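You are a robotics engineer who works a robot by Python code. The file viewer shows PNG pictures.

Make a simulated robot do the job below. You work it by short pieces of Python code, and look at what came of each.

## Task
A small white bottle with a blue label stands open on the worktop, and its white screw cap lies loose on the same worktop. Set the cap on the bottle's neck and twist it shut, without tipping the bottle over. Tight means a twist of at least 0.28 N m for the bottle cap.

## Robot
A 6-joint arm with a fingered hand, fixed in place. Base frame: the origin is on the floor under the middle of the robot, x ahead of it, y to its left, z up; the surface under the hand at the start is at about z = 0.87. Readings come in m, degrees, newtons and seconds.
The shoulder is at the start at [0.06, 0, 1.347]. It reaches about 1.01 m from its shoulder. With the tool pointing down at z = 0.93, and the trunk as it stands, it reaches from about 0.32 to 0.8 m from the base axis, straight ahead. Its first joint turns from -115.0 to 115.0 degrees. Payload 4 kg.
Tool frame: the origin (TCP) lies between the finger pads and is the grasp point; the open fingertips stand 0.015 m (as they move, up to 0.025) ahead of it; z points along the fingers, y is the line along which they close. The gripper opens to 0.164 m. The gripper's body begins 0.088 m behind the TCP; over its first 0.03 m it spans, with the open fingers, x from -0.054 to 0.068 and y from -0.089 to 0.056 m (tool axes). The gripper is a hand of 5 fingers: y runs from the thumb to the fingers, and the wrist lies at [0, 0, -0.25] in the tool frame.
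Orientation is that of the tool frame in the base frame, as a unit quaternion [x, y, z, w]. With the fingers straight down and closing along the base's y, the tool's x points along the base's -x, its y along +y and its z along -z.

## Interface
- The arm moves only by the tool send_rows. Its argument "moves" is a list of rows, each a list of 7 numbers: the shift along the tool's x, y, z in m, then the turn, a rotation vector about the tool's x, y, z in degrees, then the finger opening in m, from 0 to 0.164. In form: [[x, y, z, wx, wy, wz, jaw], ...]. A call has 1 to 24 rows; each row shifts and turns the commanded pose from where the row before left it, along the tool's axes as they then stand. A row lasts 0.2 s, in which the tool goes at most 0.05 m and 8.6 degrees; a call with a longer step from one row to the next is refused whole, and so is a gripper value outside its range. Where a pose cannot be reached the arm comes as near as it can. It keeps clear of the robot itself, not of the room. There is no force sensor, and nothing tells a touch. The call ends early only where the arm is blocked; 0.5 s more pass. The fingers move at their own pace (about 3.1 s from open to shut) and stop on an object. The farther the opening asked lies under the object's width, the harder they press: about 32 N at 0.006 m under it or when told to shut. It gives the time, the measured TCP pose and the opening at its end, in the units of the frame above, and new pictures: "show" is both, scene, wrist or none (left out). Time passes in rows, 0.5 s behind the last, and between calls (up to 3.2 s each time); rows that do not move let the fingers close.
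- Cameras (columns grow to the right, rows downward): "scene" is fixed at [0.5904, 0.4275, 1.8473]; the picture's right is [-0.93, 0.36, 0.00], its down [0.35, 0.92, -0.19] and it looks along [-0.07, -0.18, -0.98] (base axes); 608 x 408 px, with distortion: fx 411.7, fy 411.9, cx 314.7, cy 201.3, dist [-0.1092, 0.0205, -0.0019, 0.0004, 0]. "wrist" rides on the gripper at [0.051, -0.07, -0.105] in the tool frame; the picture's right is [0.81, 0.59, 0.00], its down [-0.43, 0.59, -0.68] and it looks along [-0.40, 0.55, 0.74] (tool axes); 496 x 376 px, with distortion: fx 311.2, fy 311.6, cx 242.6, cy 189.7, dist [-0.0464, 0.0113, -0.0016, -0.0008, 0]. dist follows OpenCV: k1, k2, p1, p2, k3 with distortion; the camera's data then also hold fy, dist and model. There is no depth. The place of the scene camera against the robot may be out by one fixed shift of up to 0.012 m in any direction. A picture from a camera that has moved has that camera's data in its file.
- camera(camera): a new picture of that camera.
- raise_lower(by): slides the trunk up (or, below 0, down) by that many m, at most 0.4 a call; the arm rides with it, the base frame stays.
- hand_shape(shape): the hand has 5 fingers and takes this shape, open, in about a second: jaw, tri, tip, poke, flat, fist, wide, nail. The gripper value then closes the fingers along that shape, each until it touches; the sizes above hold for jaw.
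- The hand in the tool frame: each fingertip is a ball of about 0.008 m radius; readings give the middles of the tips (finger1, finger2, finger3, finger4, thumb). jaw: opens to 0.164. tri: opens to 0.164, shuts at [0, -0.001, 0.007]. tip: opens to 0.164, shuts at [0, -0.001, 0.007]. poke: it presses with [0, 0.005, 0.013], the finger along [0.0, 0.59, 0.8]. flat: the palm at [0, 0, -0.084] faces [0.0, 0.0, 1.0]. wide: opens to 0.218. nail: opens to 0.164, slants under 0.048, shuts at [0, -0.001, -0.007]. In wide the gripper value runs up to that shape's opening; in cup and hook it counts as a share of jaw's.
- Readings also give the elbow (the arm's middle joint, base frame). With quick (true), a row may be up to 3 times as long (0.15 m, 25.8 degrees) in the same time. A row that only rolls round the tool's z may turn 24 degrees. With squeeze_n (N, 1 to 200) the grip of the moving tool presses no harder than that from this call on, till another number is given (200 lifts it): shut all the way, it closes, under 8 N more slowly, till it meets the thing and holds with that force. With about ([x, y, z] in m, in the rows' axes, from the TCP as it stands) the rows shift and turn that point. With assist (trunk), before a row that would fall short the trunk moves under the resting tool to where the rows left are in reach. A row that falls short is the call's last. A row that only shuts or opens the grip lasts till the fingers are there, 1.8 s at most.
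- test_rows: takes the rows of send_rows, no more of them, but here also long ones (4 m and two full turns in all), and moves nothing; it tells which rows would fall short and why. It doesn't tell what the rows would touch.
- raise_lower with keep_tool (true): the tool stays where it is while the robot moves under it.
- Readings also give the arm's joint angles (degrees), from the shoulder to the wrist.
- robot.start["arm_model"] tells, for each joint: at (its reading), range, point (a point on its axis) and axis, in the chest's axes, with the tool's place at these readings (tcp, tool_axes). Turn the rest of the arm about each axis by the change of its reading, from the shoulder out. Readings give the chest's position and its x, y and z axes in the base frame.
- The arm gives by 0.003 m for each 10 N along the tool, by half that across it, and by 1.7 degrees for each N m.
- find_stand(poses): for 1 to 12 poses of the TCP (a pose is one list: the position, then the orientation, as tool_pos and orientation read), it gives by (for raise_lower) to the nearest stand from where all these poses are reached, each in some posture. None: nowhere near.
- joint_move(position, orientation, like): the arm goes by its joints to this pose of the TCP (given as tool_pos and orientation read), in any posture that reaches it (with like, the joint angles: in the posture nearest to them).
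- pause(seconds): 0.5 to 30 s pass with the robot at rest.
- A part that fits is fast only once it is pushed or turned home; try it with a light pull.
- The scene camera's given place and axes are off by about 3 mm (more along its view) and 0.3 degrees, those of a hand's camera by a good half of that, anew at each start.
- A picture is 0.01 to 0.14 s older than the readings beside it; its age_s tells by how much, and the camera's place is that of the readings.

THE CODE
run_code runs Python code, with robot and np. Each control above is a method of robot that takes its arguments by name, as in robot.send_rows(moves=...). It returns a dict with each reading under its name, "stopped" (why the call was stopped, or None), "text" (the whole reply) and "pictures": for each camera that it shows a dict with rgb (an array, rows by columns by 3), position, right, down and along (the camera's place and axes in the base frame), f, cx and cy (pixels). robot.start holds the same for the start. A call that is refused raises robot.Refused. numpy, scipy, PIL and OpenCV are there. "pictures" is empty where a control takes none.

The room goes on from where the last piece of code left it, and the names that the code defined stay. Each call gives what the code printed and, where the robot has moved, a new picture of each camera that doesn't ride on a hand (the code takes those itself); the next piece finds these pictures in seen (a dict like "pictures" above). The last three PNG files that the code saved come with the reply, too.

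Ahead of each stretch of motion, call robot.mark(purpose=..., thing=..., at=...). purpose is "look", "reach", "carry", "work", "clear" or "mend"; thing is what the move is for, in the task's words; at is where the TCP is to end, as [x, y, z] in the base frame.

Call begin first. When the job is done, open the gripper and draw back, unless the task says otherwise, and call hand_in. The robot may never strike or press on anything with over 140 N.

Request:
begin()

```text
The code runs in /workdir/runs/start0.
clock: 0.0
tool_pos: [0.5094, 0.3141, 1.2513]
orientation: [0.0, 1.0, -0.001, 0.0]
finger_gap: 0.1641
shape: jaw
fingertips: [[0.0853, -0.0284, 0.0069], [0.0527, 0.0735, 0.0071], [-0.0535, 0.0725, 0.0073], [-0.0847, -0.0278, 0.0069], [0.0004, -0.0902, 0.0069]]
joint angles: [-34.8, 22.6, 0.0, 95.5, 0.0, 61.9, -55.2]
elbow: [0.2006, 0.0973, 1.6575]
trunk travel left (down, up): [-0.875, 0.115]
chest position: [0.0016, 0.0026, 1.3463]
chest axes: [[1.0, -0.0002, -0.0012], [0.0002, 1.0, -0.0019], [0.0012, 0.0019, 1.0]]
at 0 s; pictures: scene
```

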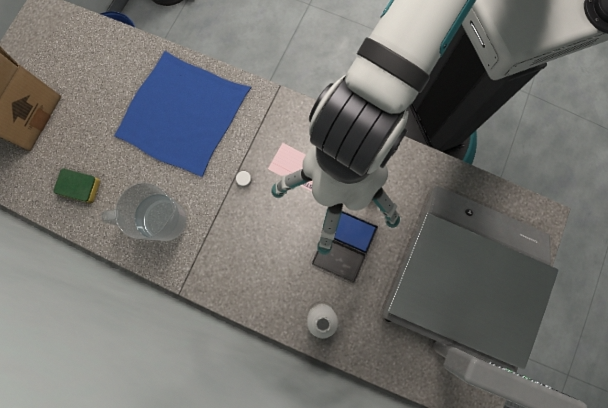

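```python
from PIL import Image
import json
print({k:(v if k!='pictures' else list(v)) for k,v in robot.start.items() if k!='text'})
s=robot.camera(camera='scene'); w=robot.camera(camera='wrist')
print(s.keys())
ps=s['pictures']['scene']; pw=w['pictures']['wrist']
for p in (ps,pw): print({k:v for k,v in p.items() if k!='rgb'})
Image.fromarray(ps['rgb']).resize((1824,1224),Image.BICUBIC).save('s.png')
Image.fromarray(pw['rgb']).resize((1488,1128),Image.BICUBIC).save('w.png')
```

```text
{'stopped': None, 'clock': 0.0, 'tool_pos': [0.5094, 0.3141, 1.2513], 'orientation': [0.0, 1.0, -0.001, 0.0], 'finger_gap': 0.1641, 'shape': 'jaw', 'fingertips': [[0.0853, -0.0284, 0.0069], [0.0527, 0.0735, 0.0071], [-0.0535, 0.0725, 0.0073], [-0.0847, -0.0278, 0.0069], [0.0004, -0.0902, 0.0069]], 'joint angles': [-34.8, 22.6, 0.0, 95.5, 0.0, 61.9, -55.2], 'elbow': [0.2006, 0.0973, 1.6575], 'trunk travel left (down, up)': [-0.875, 0.115], 'chest position': [0.0016, 0.0026, 1.3463], 'chest axes': [[1.0, -0.0002, -0.0012], [0.0002, 1.0, -0.0019], [0.0012, 0.0019, 1.0]], 'pictures': ['scene', 'wrist'], 'arm_model': {'at': [-34.81, 22.58, 0.0, 95.46, 0.04, 61.92, -55.19], 'range': [[-112.0, 112.0], [-18.0, 155.0], [0.0, 0.0], [2.0, 147.0], [-164.0, 164.0], [-81.0, 81.0], [-172.0, 172.0]], 'point': [[0.0585, -0.0024, -0.0996], [0.0584, -0.0026, 0.0004], [0.0916, 0.0204, 0.0982], [0.1987, 0.0947, 0.3115], [0.3076, 0.1703, 0.2854], [0.5069, 0.3091, 0.1566], [0.507, 0.3093, 0.0866]], 'axis': [[0.0012, 0.0019, -1.0], [-0.5709, 0.821, 0.0009], [0.0, 0.0, 0.0], [-0.5709, 0.821, 0.0009], [0.7252, 0.5048, -0.4683], [-0.5706, 0.8212, 0.0015], [0.0014, 0.0028, -1.0]], 'slides': [False, False, False, False, False, False, False], 'tcp': [0.5073, 0.3098, -0.0934], 'tool_axes': [[-1.0, 0.0002, -0.0014], [0.0002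, 1.0, 0.0028], [0.0014, 0.0028, -1.0]]}}
dict_keys(['stopped', 'text', 'taken', 'pictures'])
{'position': array([0.5904, 0.4275, 1.8473]), 'right': array([-0.9327,  0.3606,  0.    ]), 'down': array([ 0.3541,  0.916 , -0.1886]), 'along': array([-0.068 , -0.1759, -0.9821]), 'f': 411.7, 'cx': 314.7, 'cy': 201.3, 'fy': 411.9, 'dist': array([-0.1092,  0.0205, -0.0019,  0.0004,  0.    ]), 'model': 'radial', 'age_s': 0.043}
{'position': array([0.4599, 0.2451, 1.3558]), 'right': array([-0.8099,  0.5866,  0.0009]), 'down': array([0.432 , 0.5953, 0.6775]), 'along': array([ 0.397 ,  0.5491, -0.7355]), 'f': 311.2, 'cx': 242.6, 'cy': 189.7, 'fy': 311.6, 'dist': array([-0.0464,  0.0113, -0.0016, -0.0008,  0.    ]), 'model': 'radial', 'age_s': 0.038}
at 0 s; pictures: s.png, w.png
```

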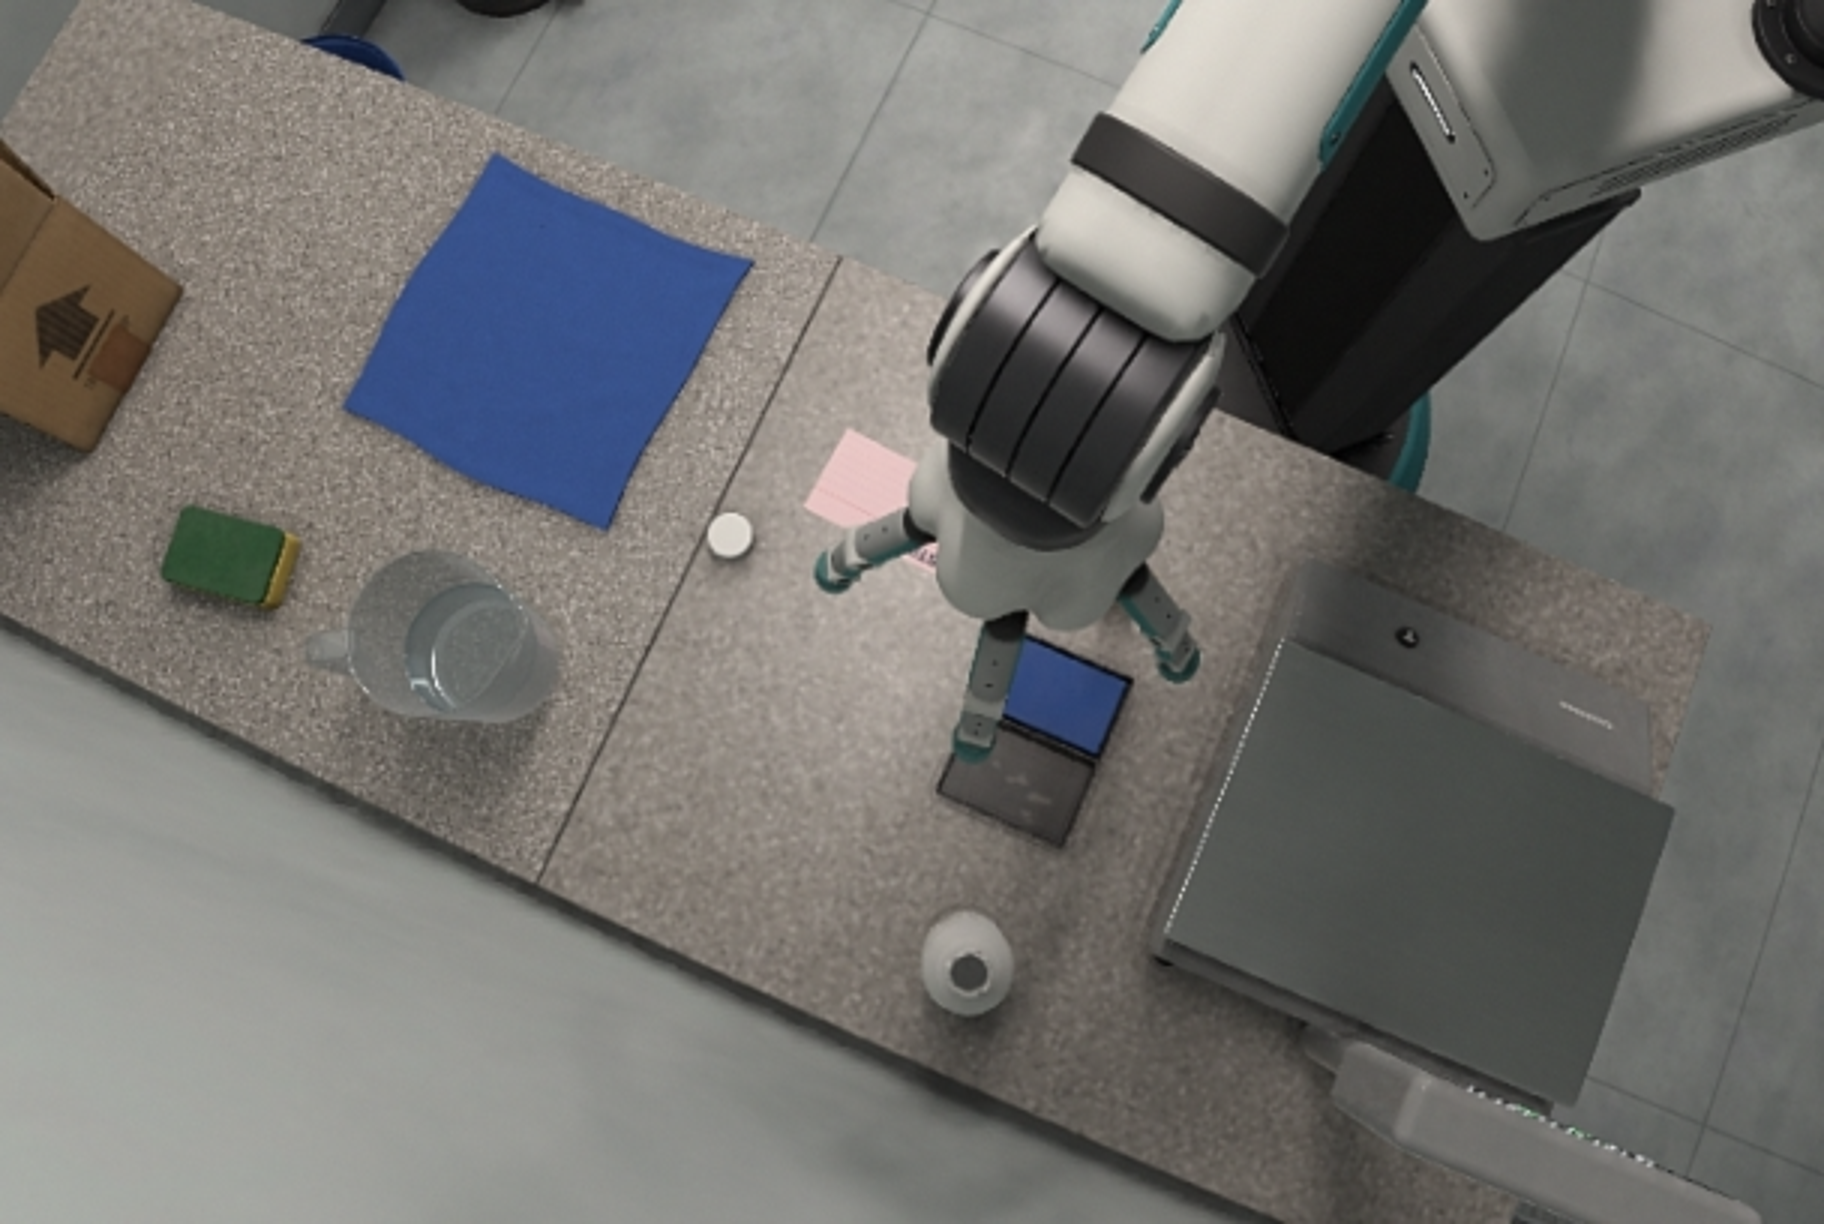

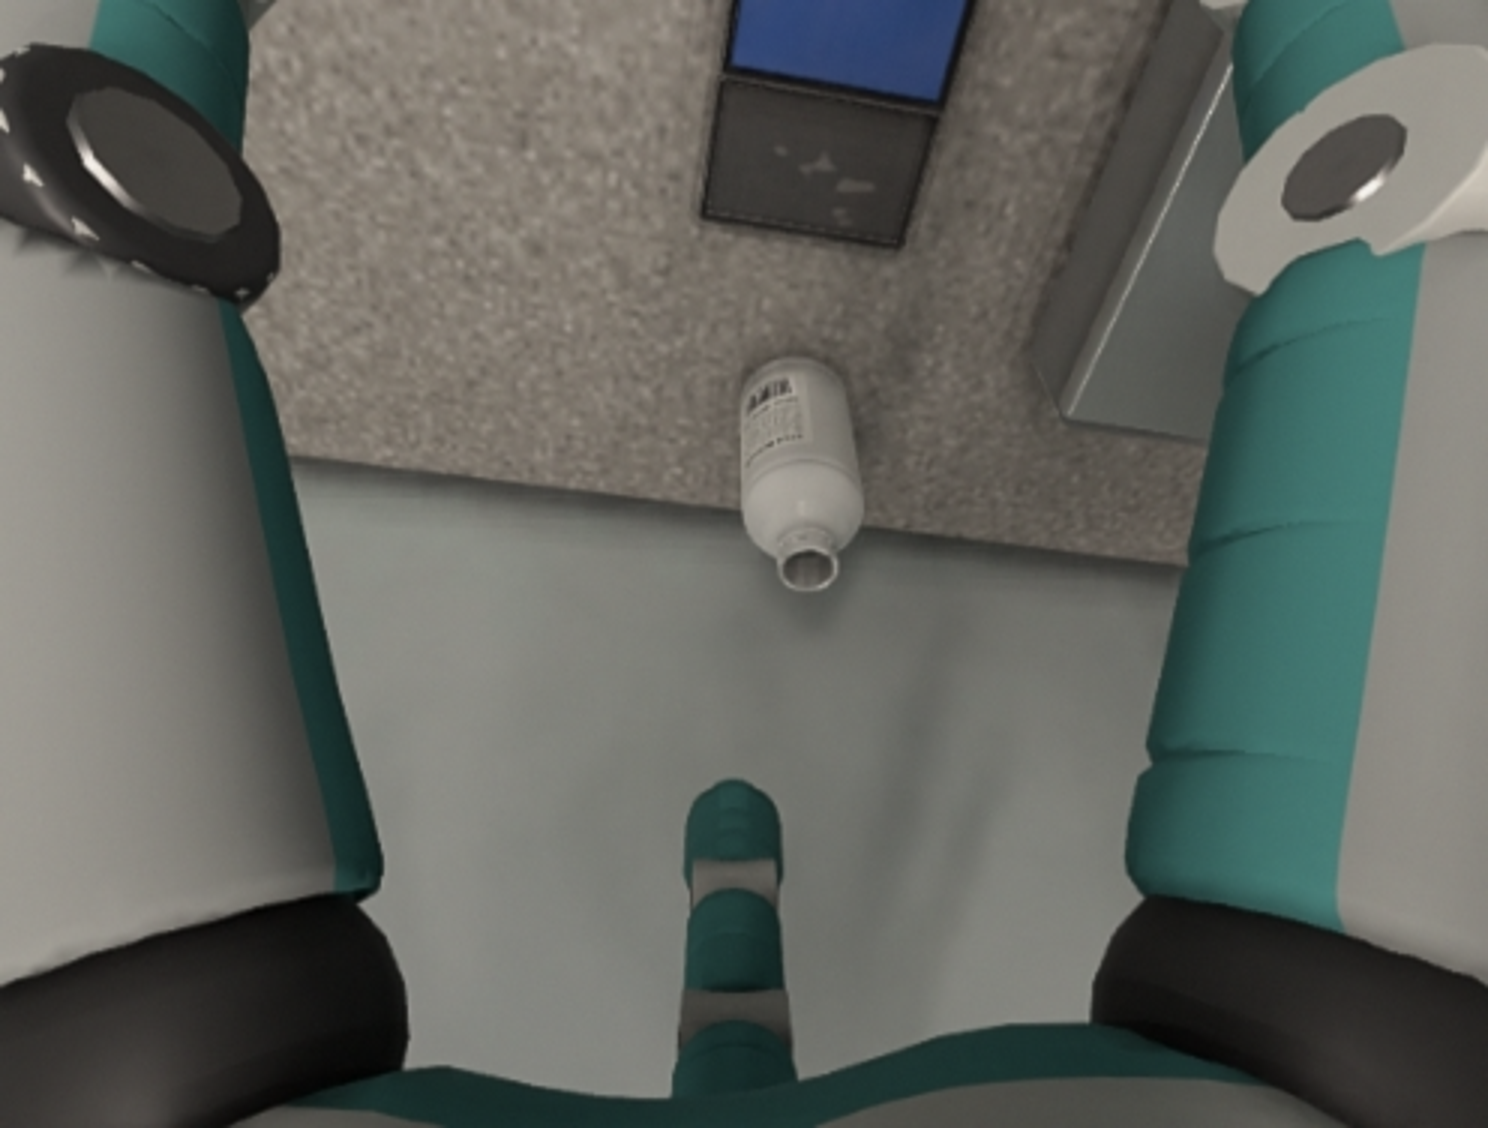

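```python
import cv2
from scipy.spatial.transform import Rotation as R
def Kof(p): return np.array([[p['f'],0,p['cx']],[0,p.get('fy',p['f']),p['cy']],[0,0,1.]])
def Rc(p):
    M=np.array([p['right'],p['down'],p['along']],float).T
    u,s_,vt=np.linalg.svd(M); return u@vt
def ray(p,u,v):
    n=cv2.undistortPoints(np.array([[[u,v]]],float),Kof(p),np.array(p['dist'],float))[0,0]
    d=Rc(p)@np.array([n[0],n[1],1.]); return np.array(p['position'],float),d/np.linalg.norm(d)
def onz(p,u,v,z):
    o,d=ray(p,u,v); return o+d*(z-o[2])/d[2]
def proj(p,X):
    X=np.atleast_2d(np.array(X,float)); c=(X-p['position'])@Rc(p)
    return cv2.projectPoints(c,np.zeros(3),np.zeros(3),Kof(p),np.array(p['dist'],float))[0][:,0]
def tri(rs):
    A=np.zeros((3,3));b=np.zeros(3)
    for o,d in rs:
        M=np.eye(3)-np.outer(d,d);A+=M;b+=M@o
    X=np.linalg.solve(A,b)
    return X,[np.linalg.norm(np.cross(X-o,d)) for o,d in rs]
def crop(p,u,v,h,k,name,pts=None):
    im=p['rgb']; u0=int(round(u))-h; v0=int(round(v))-h
    c=Image.fromarray(im).crop((u0,v0,u0+2*h,v0+2*h)).resize((2*h*k,2*h*k),Image.BICUBIC)
    a=np.array(c)
    if pts is not None:
        for q in pts: cv2.circle(a,(int(round((q[0]-u0+.5)*k-.5)),int(round((q[1]-v0+.5)*k-.5))),1,(255,0,0),-1)
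    Image.fromarray(a).save(name); print(name,'origin',u0,v0,'k',k)
f3=lambda x:(x+.5)/3-.5
print(tri([ray(ps,f3(968),f3(972)),ray(pw,f3(808),f3(567))]))
for a,b in [((938,792),(702,217)),((1062,845),(903,246)),((1096,762),(938,112))]:
    print(tri([ray(ps,f3(a[0]),f3(a[1])),ray(pw,f3(b[0]),f3(b[1]))]))
print('cap',onz(ps,f3(731),f3(535),0.885))
crop(ps,243,178,20,24,'a.png');crop(ps,322,321,25,20,'b.png');crop(pw,267,160,50,10,'c.png')
```

```text
(array([0.60649041, 0.51169844, 1.02595386]), [np.float64(0.000567696183687051), np.float64(0.0005676961836869139)])
(array([0.58186081, 0.39060307, 0.8839612 ]), [np.float64(0.00017122105067955766), np.float64(0.00017122105067946585)])
(array([0.5066233 , 0.463402  , 0.88521391]), [np.float64(0.0012110039567491359), np.float64(0.00121100395674931)])
(array([0.45971449, 0.4135419 , 0.8899509 ]), [np.float64(0.00017597854920754197), np.float64(0.00017597854920740885)])
cap [0.66389816 0.13963408 0.885     ]
a.png origin 223 158 k 24
b.png origin 297 296 k 20
c.png origin 217 110 k 10
at 0 s; pictures: a.png, b.png, c.png
```

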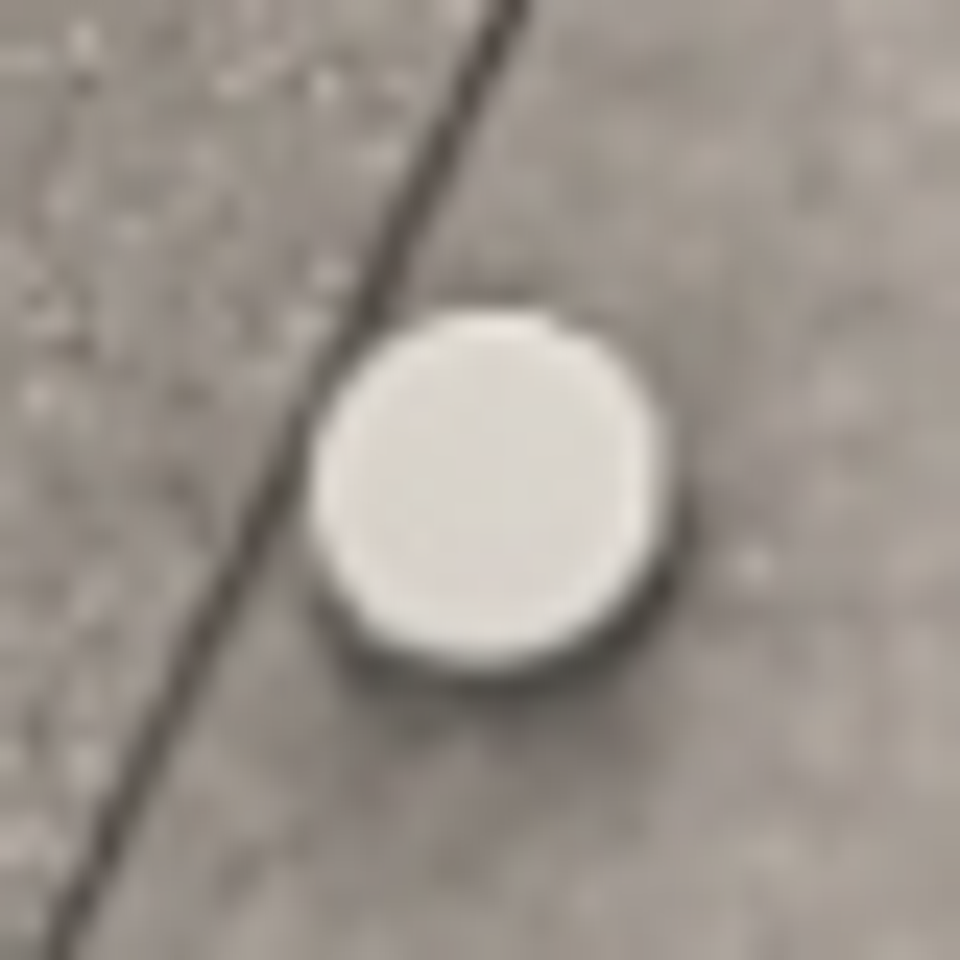

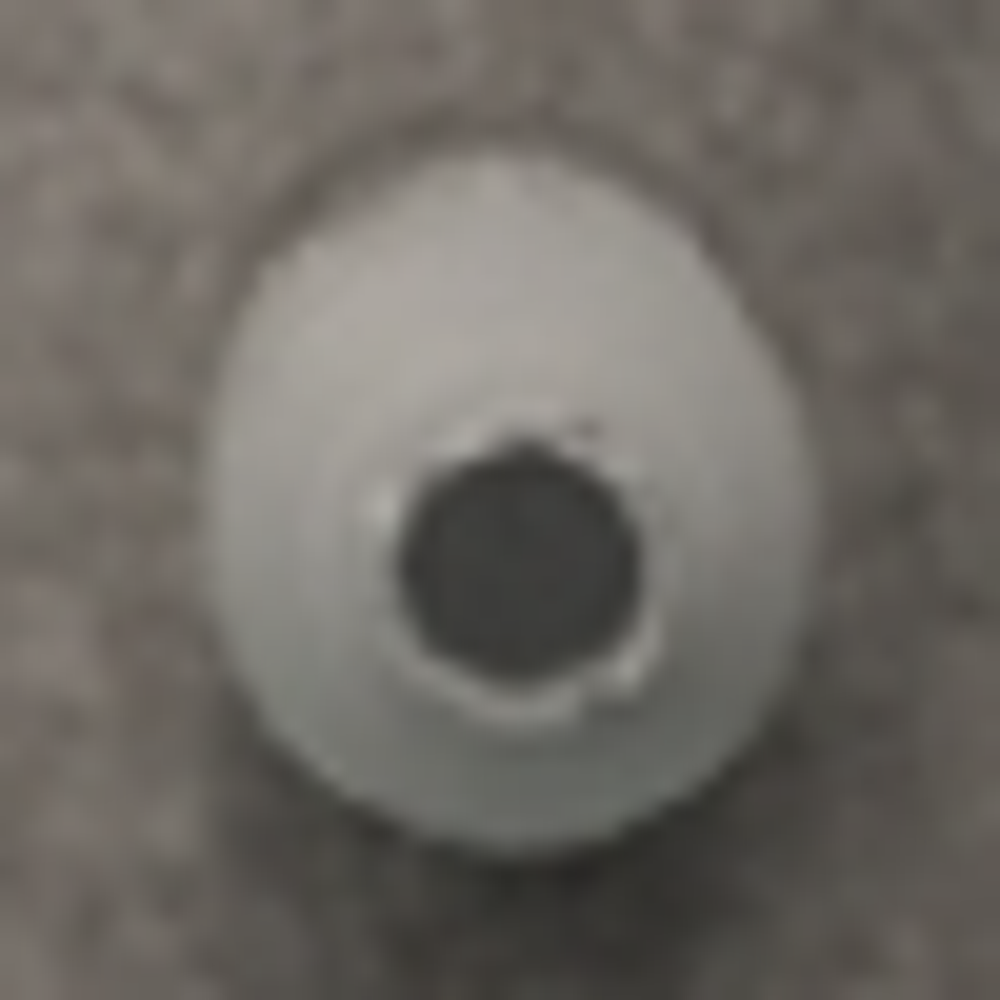

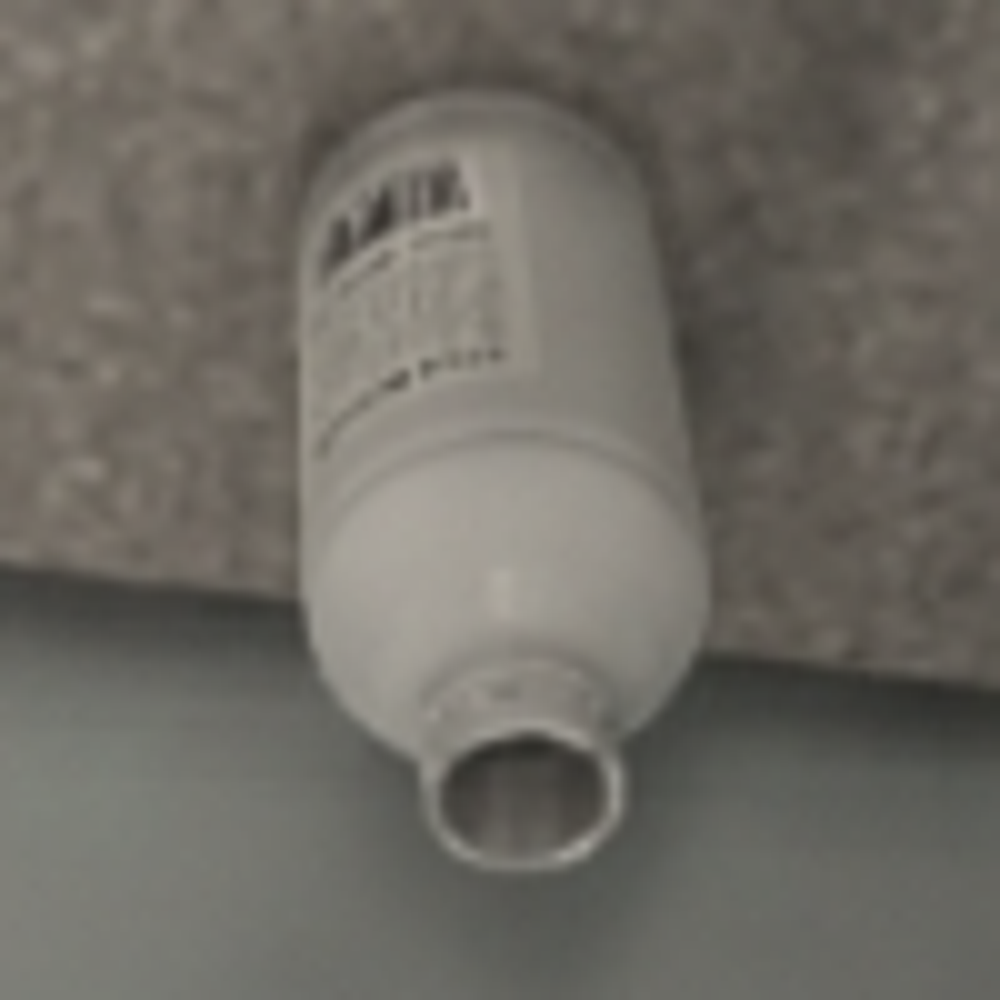

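```python
for z in (0.87,0.88):
    print('z',z)
    S=[onz(ps,f3(u),f3(v),z) for u,v in [(0,620),(540,885),(900,1058),(1280,1222)]]
    W=[onz(pw,f3(u),f3(v),z) for u,v in [(295,458),(740,512),(862,526),(1185,566)]]
    print(np.round(S,4));print(np.round(W,4))
    print('front',[np.round(onz(ps,f3(u),f3(v),z),3) for u,v in [(170,2),(840,256),(1710,622)]])
    print('seam',[np.round(onz(ps,f3(u),f3(v),z),3) for u,v in [(840,256),(540,882)]])
mouth=tri([ray(ps,297+520/20-.5,296+563/20-.5),ray(pw,217+523/10-.5,110+797/10-.5)]);print(mouth)
M=mouth[0]
def circ(c,r,n=60):
    t=np.linspace(0,2*np.pi,n,endpoint=False); return np.c_[c[0]+r*np.cos(t),c[1]+r*np.sin(t),np.full(n,c[2])]
P=np.vstack([circ(M,0.0145),circ([M[0],M[1],0.875],0.031),circ([M[0],M[1],0.975],0.032)])
crop(pw,267,160,50,10,'c.png',proj(pw,P));crop(ps,322,321,25,20,'b.png',proj(ps,P))
crop(ps,322,330,75,7,'a.png')
```

```text
z 0.87
[[ 1.2855 -0.0268  0.87  ]
 [ 0.9007  0.3469  0.87  ]
 [ 0.6821  0.569   0.87  ]
 [ 0.4577  0.7908  0.87  ]]
[[0.8903 0.3653 0.87  ]
 [0.685  0.5694 0.87  ]
 [0.625  0.628  0.87  ]
 [0.4564 0.7961 0.87  ]]
front [array([ 1.005, -0.564,  0.87 ]), array([ 0.497, -0.065,  0.87 ]), array([-0.07 ,  0.498,  0.87 ])]
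seam [array([ 0.497, -0.065,  0.87 ]), array([0.9  , 0.345, 0.87 ])]
z 0.88
[[ 1.2784 -0.0222  0.88  ]
 [ 0.8976  0.3477  0.88  ]
 [ 0.6812  0.5676  0.88  ]
 [ 0.4591  0.787   0.88  ]]
[[0.8814 0.3628 0.88  ]
 [0.6804 0.5627 0.88  ]
 [0.6216 0.6201 0.88  ]
 [0.4565 0.7847 0.88  ]]
front [array([ 1.001, -0.553,  0.88 ]), array([ 0.498, -0.06 ,  0.88 ]), array([-0.063,  0.497,  0.88 ])]
seam [array([ 0.498, -0.06 ,  0.88 ]), array([0.897, 0.346, 0.88 ])]
(array([0.60642078, 0.511486  , 1.02729762]), [np.float64(0.0002525937330390816), np.float64(0.00025259373303907325)])
c.png origin 217 110 k 10
b.png origin 297 296 k 20
a.png origin 247 255 k 7
at 0 s; pictures: c.png, b.png, a.png
```

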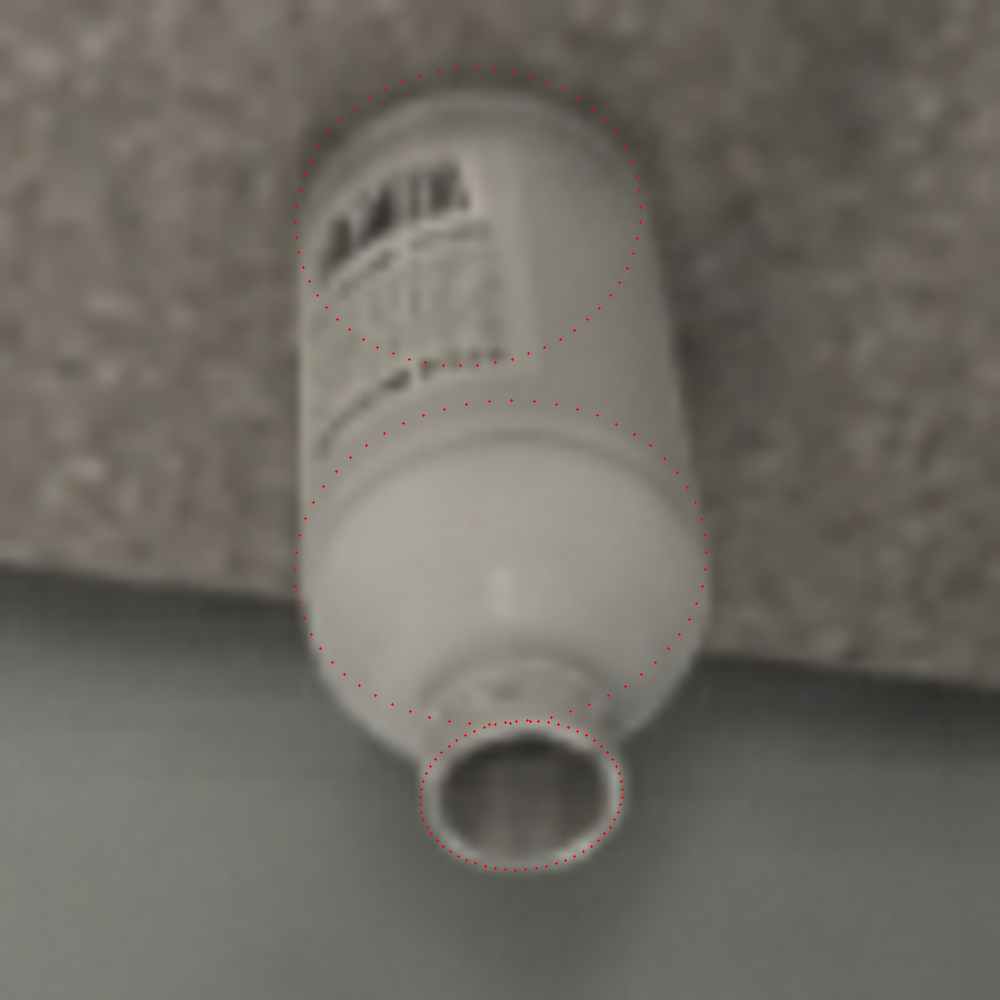

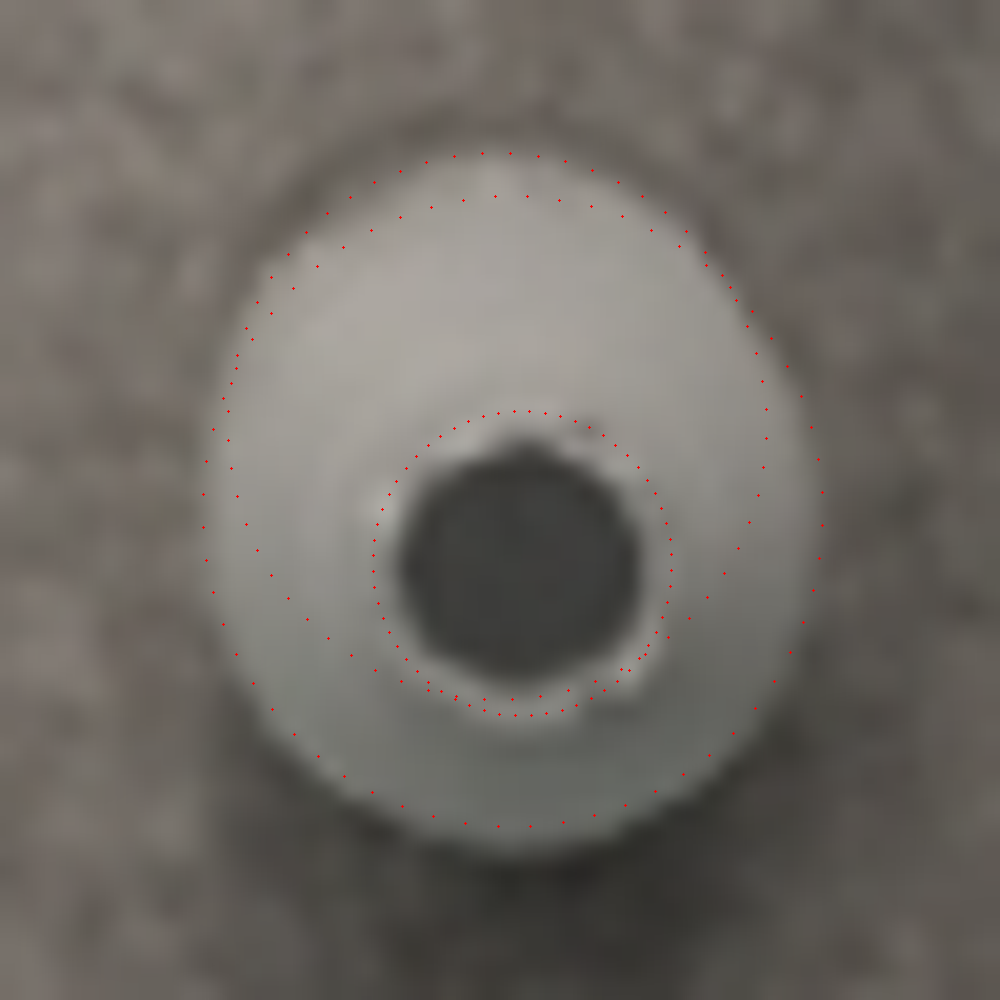

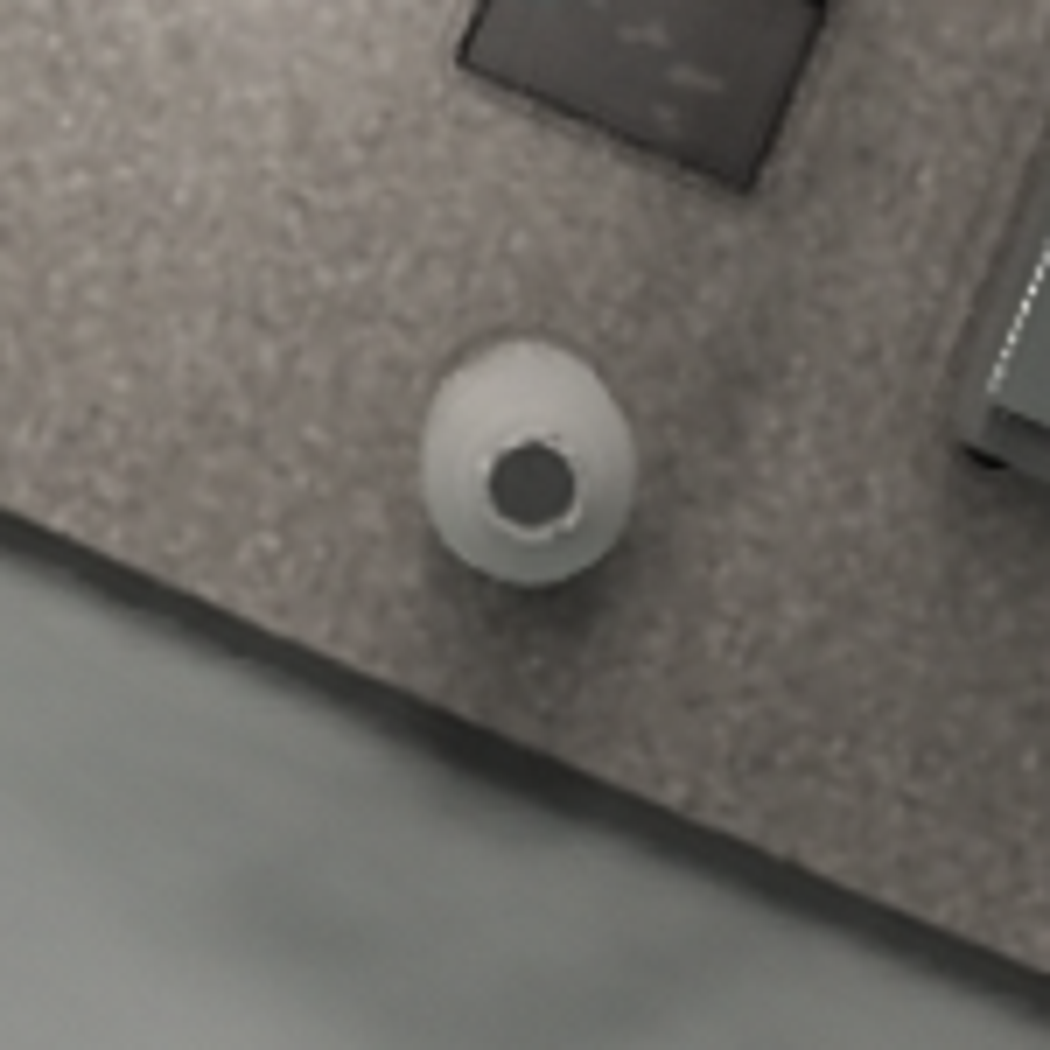

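```python
from scipy.spatial.transform import Slerp
R0=R.from_quat([0,1,0,0])
def ori(roll): return R0*R.from_rotvec([0,0,np.radians(roll)])   # roll>0 = clockwise from above
def roll_of(q):
    rv=(R0.inv()*R.from_quat(q)); m=rv.as_matrix(); return np.degrees(np.arctan2(m[1,0]-m[0,1],m[0,0]+m[1,1]))
cmd={'p':np.array(robot.start['tool_pos'],float),'R':R.from_quat(robot.start['orientation']),'g':0.164}
def rows_for(poses,c=None):
    c=c or cmd; p,Rr=c['p'].copy(),c['R']; out=[]
    for P,Q,g in poses:
        d=Rr.inv().apply(np.array(P)-p); w=np.degrees((Rr.inv()*Q).as_rotvec())
        out.append([*map(float,d),*map(float,w),float(g)]); p,Rr=np.array(P,float),Q
    return out
log=[]
def go(poses,**kw):
    r=robot.send_rows(moves=rows_for(poses),**kw)
    cmd['p'],cmd['R'],cmd['g']=np.array(poses[-1][0],float),poses[-1][1],poses[-1][2]
    rep(r); log.append(r); return r
def rep(r):
    e=(cmd['R'].inv()*R.from_quat(r['orientation'])).as_rotvec()
    print('t',r['clock'],'stop',r['stopped'],'pos',r['tool_pos'],'err mm',np.round((np.array(r['tool_pos'])-cmd['p'])*1e3,1),'rot err',np.round(np.degrees(e),2),'roll',round(roll_of(r['orientation']),2),'gap',r['finger_gap'],'J',r['joint angles'])
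def ease(n): t=np.arange(1,n+1)/n; return 0.5*(1-np.cos(np.pi*t))*0.7+0.3*t
print(robot.test_rows(moves=rows_for([([0.664,0.14,1.0],ori(-40),0.07),([0.664,0.14,0.89],ori(-40),0.07),([0.664,0.14,1.0],ori(-40),0.04),([0.6064,0.5115,1.1],ori(-100),0.04),([0.6064,0.5115,1.01],ori(-100),0.04),([0.6064,0.5115,1.01],ori(30),0.04),([0.6064,0.5115,1.01],ori(160),0.04)]))['text'])
print('jug',onz(ps,163,221,0.877),onz(ps,145,212,1.05))
```

```text
every row is in reach
fingertips at the last pose, as now bent (base frame): [[0.676, 0.567, 1.004], [0.681, 0.461, 1.004], [0.581, 0.425, 1.004], [0.517, 0.509, 1.004], [0.575, 0.596, 1.004]]
jug [0.88258053 0.16698865 0.877     ] [0.85980176 0.18285499 1.05      ]
at 0 s; pictures: scene
```

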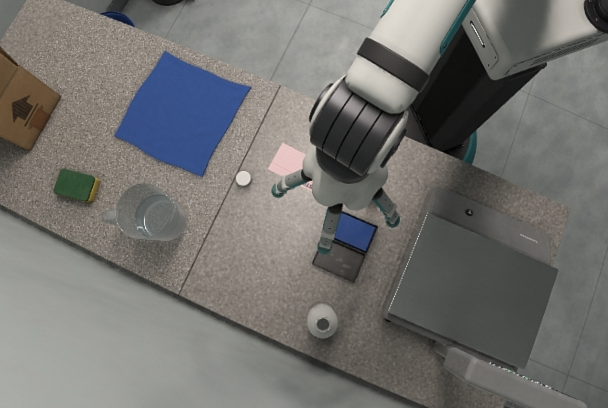

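```python
def bez(P,t):
    P=[np.array(p,float) for p in P]
    while len(P)>1: P=[(1-t)*a+t*b for a,b in zip(P[:-1],P[1:])]
    return P[0]
cap0=onz(ps,223+485/24-.5,158+487/24-.5,0.893);print(cap0)
robot.mark(purpose='reach',thing='white screw cap',at=[float(cap0[0]),float(cap0[1]),0.893])
p0=cmd['p'].copy(); T=np.array([cap0[0],cap0[1],0.975])
poses=[(bez([p0,[T[0],T[1],1.15],T],t),ori(-45*t),0.164+(0.07-0.164)*min(1,t*1.2)) for t in ease(14)]
r=go(poses,show='both')
print(r['fingertips'])
w1=r['pictures']['wrist']; s1=r['pictures']['scene']
w1=robot.camera(camera='wrist')['pictures']['wrist']
Image.fromarray(w1['rgb']).resize((1488,1128),Image.BICUBIC).save('w.png')
print(proj(w1,cap0))
```

```text
[0.66452353 0.14099607 0.893     ]
t 4.0 stop None pos [0.6639, 0.1419, 0.9737] err mm [-0.6  0.9 -1.3] rot err [-0.06 -0.15  0.23] roll -44.77 gap 0.0687 J [-13.0, 57.7, 0.0, 80.7, 0.2, 41.3, -121.9]
[[0.0412, -0.0134, 0.0074], [0.025, 0.0353, 0.0067], [-0.0253, 0.0347, 0.007], [-0.0402, -0.0127, 0.0068], [-0.0001, -0.0431, 0.0064]]
[[240.60163611  91.15944785]]
at 4 s; pictures: scene, w.png
```

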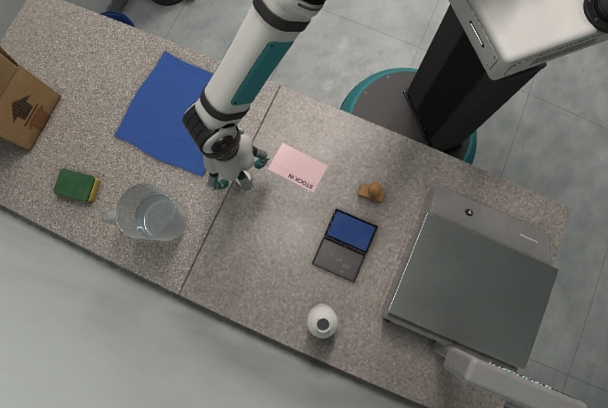

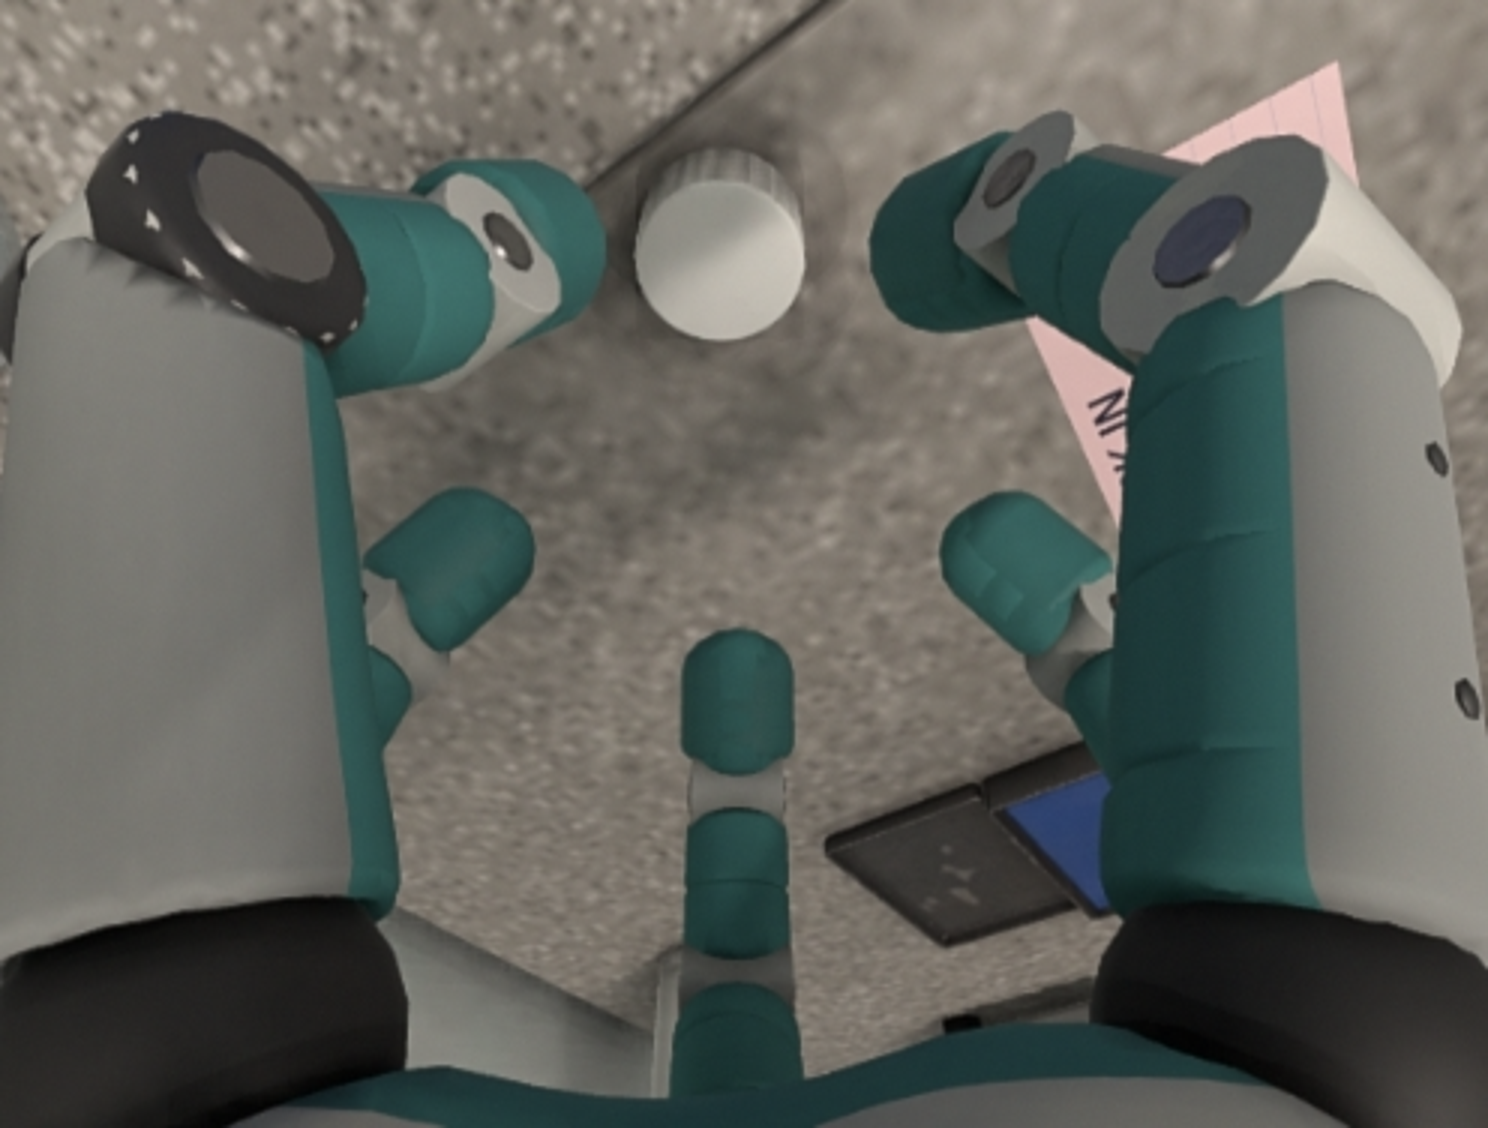

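```python
s1=seen['scene']
crop(w1,240,82,42,12,'a.png'); crop(s1,298,167,36,14,'b.png'); crop(w1,440,30,30,14,'c.png')
print(w1['position'])
```

```text
a.png origin 198 40 k 12
b.png origin 262 131 k 14
c.png origin 410 0 k 14
[0.6761 0.0542 1.079 ]
at 4 s; pictures: a.png, b.png, c.png
```

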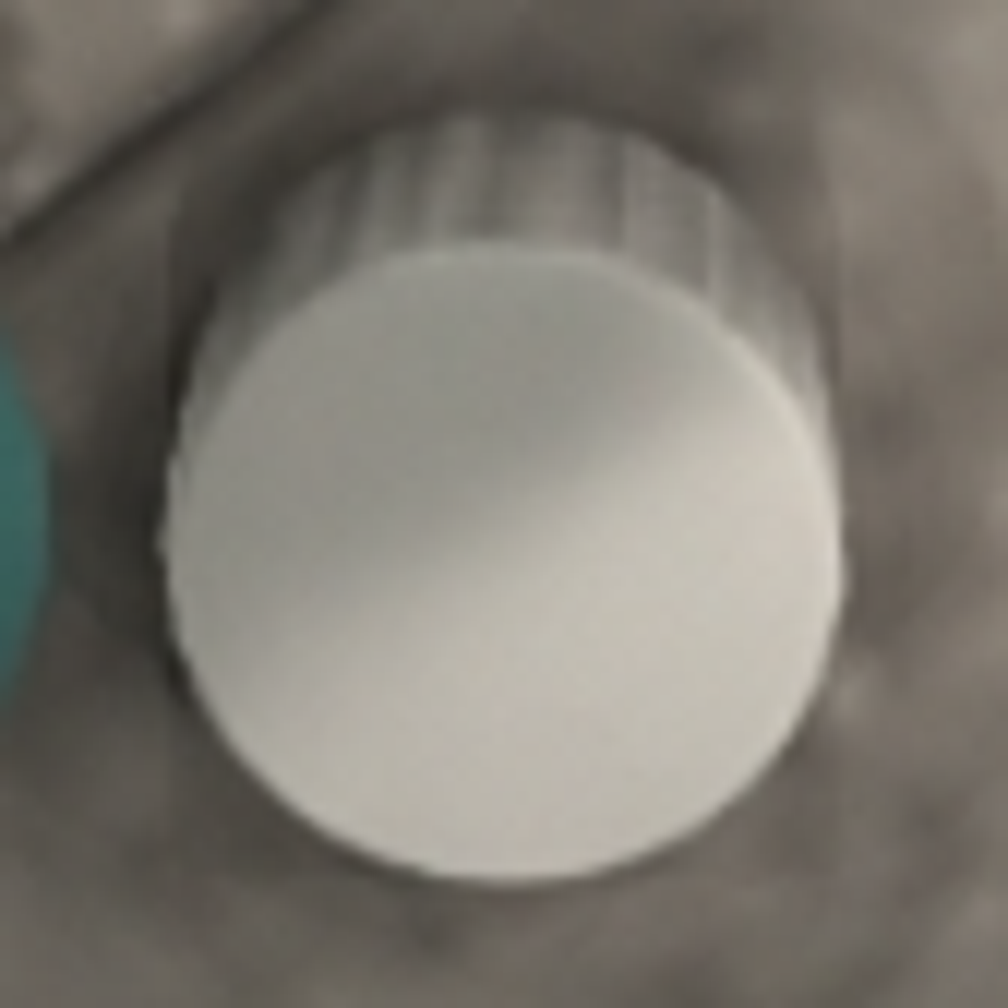

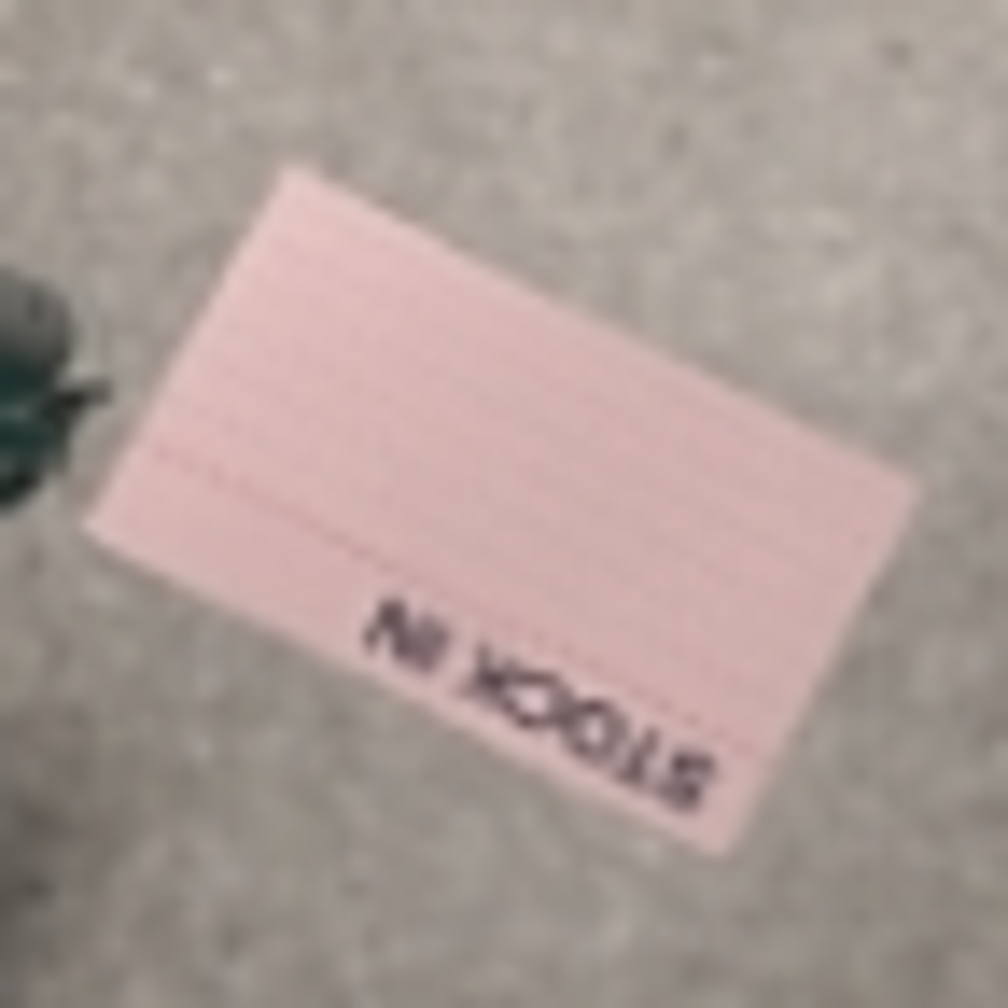

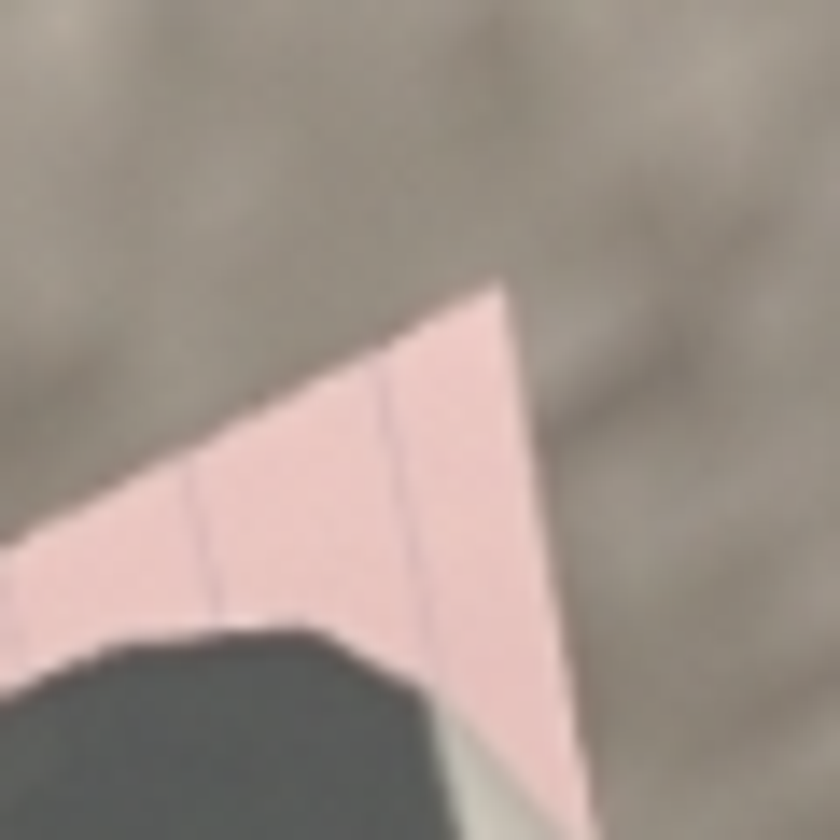

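```python
from scipy.optimize import least_squares
px=lambda o,k,x,y:(o[0]+(x+.5)/k-.5,o[1]+(y+.5)/k-.5)
print('card',tri([ray(s1,*px((262,131),14,292,157)),ray(w1,*px((410,0),14,503,279))]))
print('pad ww',tri([ray(pw,f3(702),f3(217)),ray(w1,f3(826),f3(845))]),tri([ray(pw,f3(903),f3(246)),ray(w1,f3(947),f3(942))]))
print('pad sw',tri([ray(ps,f3(938),f3(792)),ray(w1,f3(826),f3(845))]),tri([ray(ps,f3(1062),f3(845)),ray(w1,f3(947),f3(942))]))
top=[(500,240),(350,275),(230,375),(168,540),(200,690),(300,818),(500,886),(680,838),(800,715),(846,570),(805,410),(680,287)]
bot=[(500,108),(390,122),(620,125),(720,185),(290,185)]
for z in (0.885,0.890,0.895,0.90):
    Q=np.array([onz(w1,*px((198,40),12,*t),z) for t in top])
    f=least_squares(lambda a:np.hypot(Q[:,0]-a[0],Q[:,1]-a[1])-a[2],[.664,.14,.017])
    g=least_squares(lambda zz:[np.hypot(*(onz(w1,*px((198,40),12,*t),zz[0])[:2]-f.x[:2]))-f.x[2] for t in bot],[z-.018])
    print(z,np.round(f.x,4),np.round(np.abs(f.fun).max(),4),'bottom z',np.round(g.x,4),'scene',np.round(onz(ps,223+485/24-.5,158+487/24-.5,z),4))
print('scene diam',np.linalg.norm(onz(ps,223+308/24-.5,158+487/24-.5,.895)-onz(ps,223+668/24-.5,158+487/24-.5,.895)))
```

```text
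card (array([0.54422739, 0.08384984, 0.87072514]), [np.float64(0.001254621322028424), np.float64(0.0012546213220284439)])
pad ww (array([0.58404869, 0.39400593, 0.87158202]), [np.float64(0.0009504010331817057), np.float64(0.000950401033181894)]) (array([0.5063509 , 0.46926071, 0.87320501]), [np.float64(0.0003996648482902604), np.float64(0.00039966484829052467)])
pad sw (array([0.58298411, 0.39036467, 0.87306954]), [np.float64(0.0011192002933548676), np.float64(0.0011192002933550786)]) (array([0.50756968, 0.46350806, 0.8757693 ]), [np.float64(0.0006799041650116), np.float64(0.000679904165011391)])
0.885 [0.6649 0.1426 0.0184] 0.0002 bottom z [0.8644] scene [0.6651 0.1386 0.885 ]
0.89 [0.6652 0.1403 0.0179] 0.0002 bottom z [0.8699] scene [0.6648 0.1401 0.89  ]
0.895 [0.6655 0.138  0.0175] 0.0002 bottom z [0.8755] scene [0.6644 0.1416 0.895 ]
0.9 [0.6658 0.1358 0.017 ] 0.0002 bottom z [0.881] scene [0.664  0.1431 0.9   ]
scene diam 0.036105578237669855
at 4 s; pictures: none, as the robot has not moved
```

```python
T=np.array([0.6655,0.1397,0.891]);p0=cmd['p'].copy()
robot.mark(purpose='reach',thing='white screw cap',at=T.tolist())
poses=[(bez([p0,[T[0],T[1],0.93],T],t),ori(-45),0.07-0.02*t) for t in ease(6)]
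poses+=[(T,ori(-45),0.05),(T,ori(-45),0.0)]
r=go(poses)
print(r['fingertips'])
w2=robot.camera(camera='wrist')['pictures']['wrist']
Image.fromarray(w2['rgb']).resize((1488,1128),Image.BICUBIC).save('w.png')
```

```text
t 6.8 stop None pos [0.6654, 0.1387, 0.8887] err mm [-0.1 -1.  -2.3] rot err [-0.06 -0.15  0.23] roll -44.77 gap 0.0299 J [-12.8, 68.5, 0.0, 74.4, 0.2, 36.8, -122.2]
[[0.0216, -0.0062, 0.006], [0.0144, 0.0194, 0.0063], [-0.0135, 0.0192, 0.0057], [-0.022, -0.0074, 0.0065], [-0.0002, -0.0217, 0.0061]]
at 7 s; pictures: scene, w.png
```

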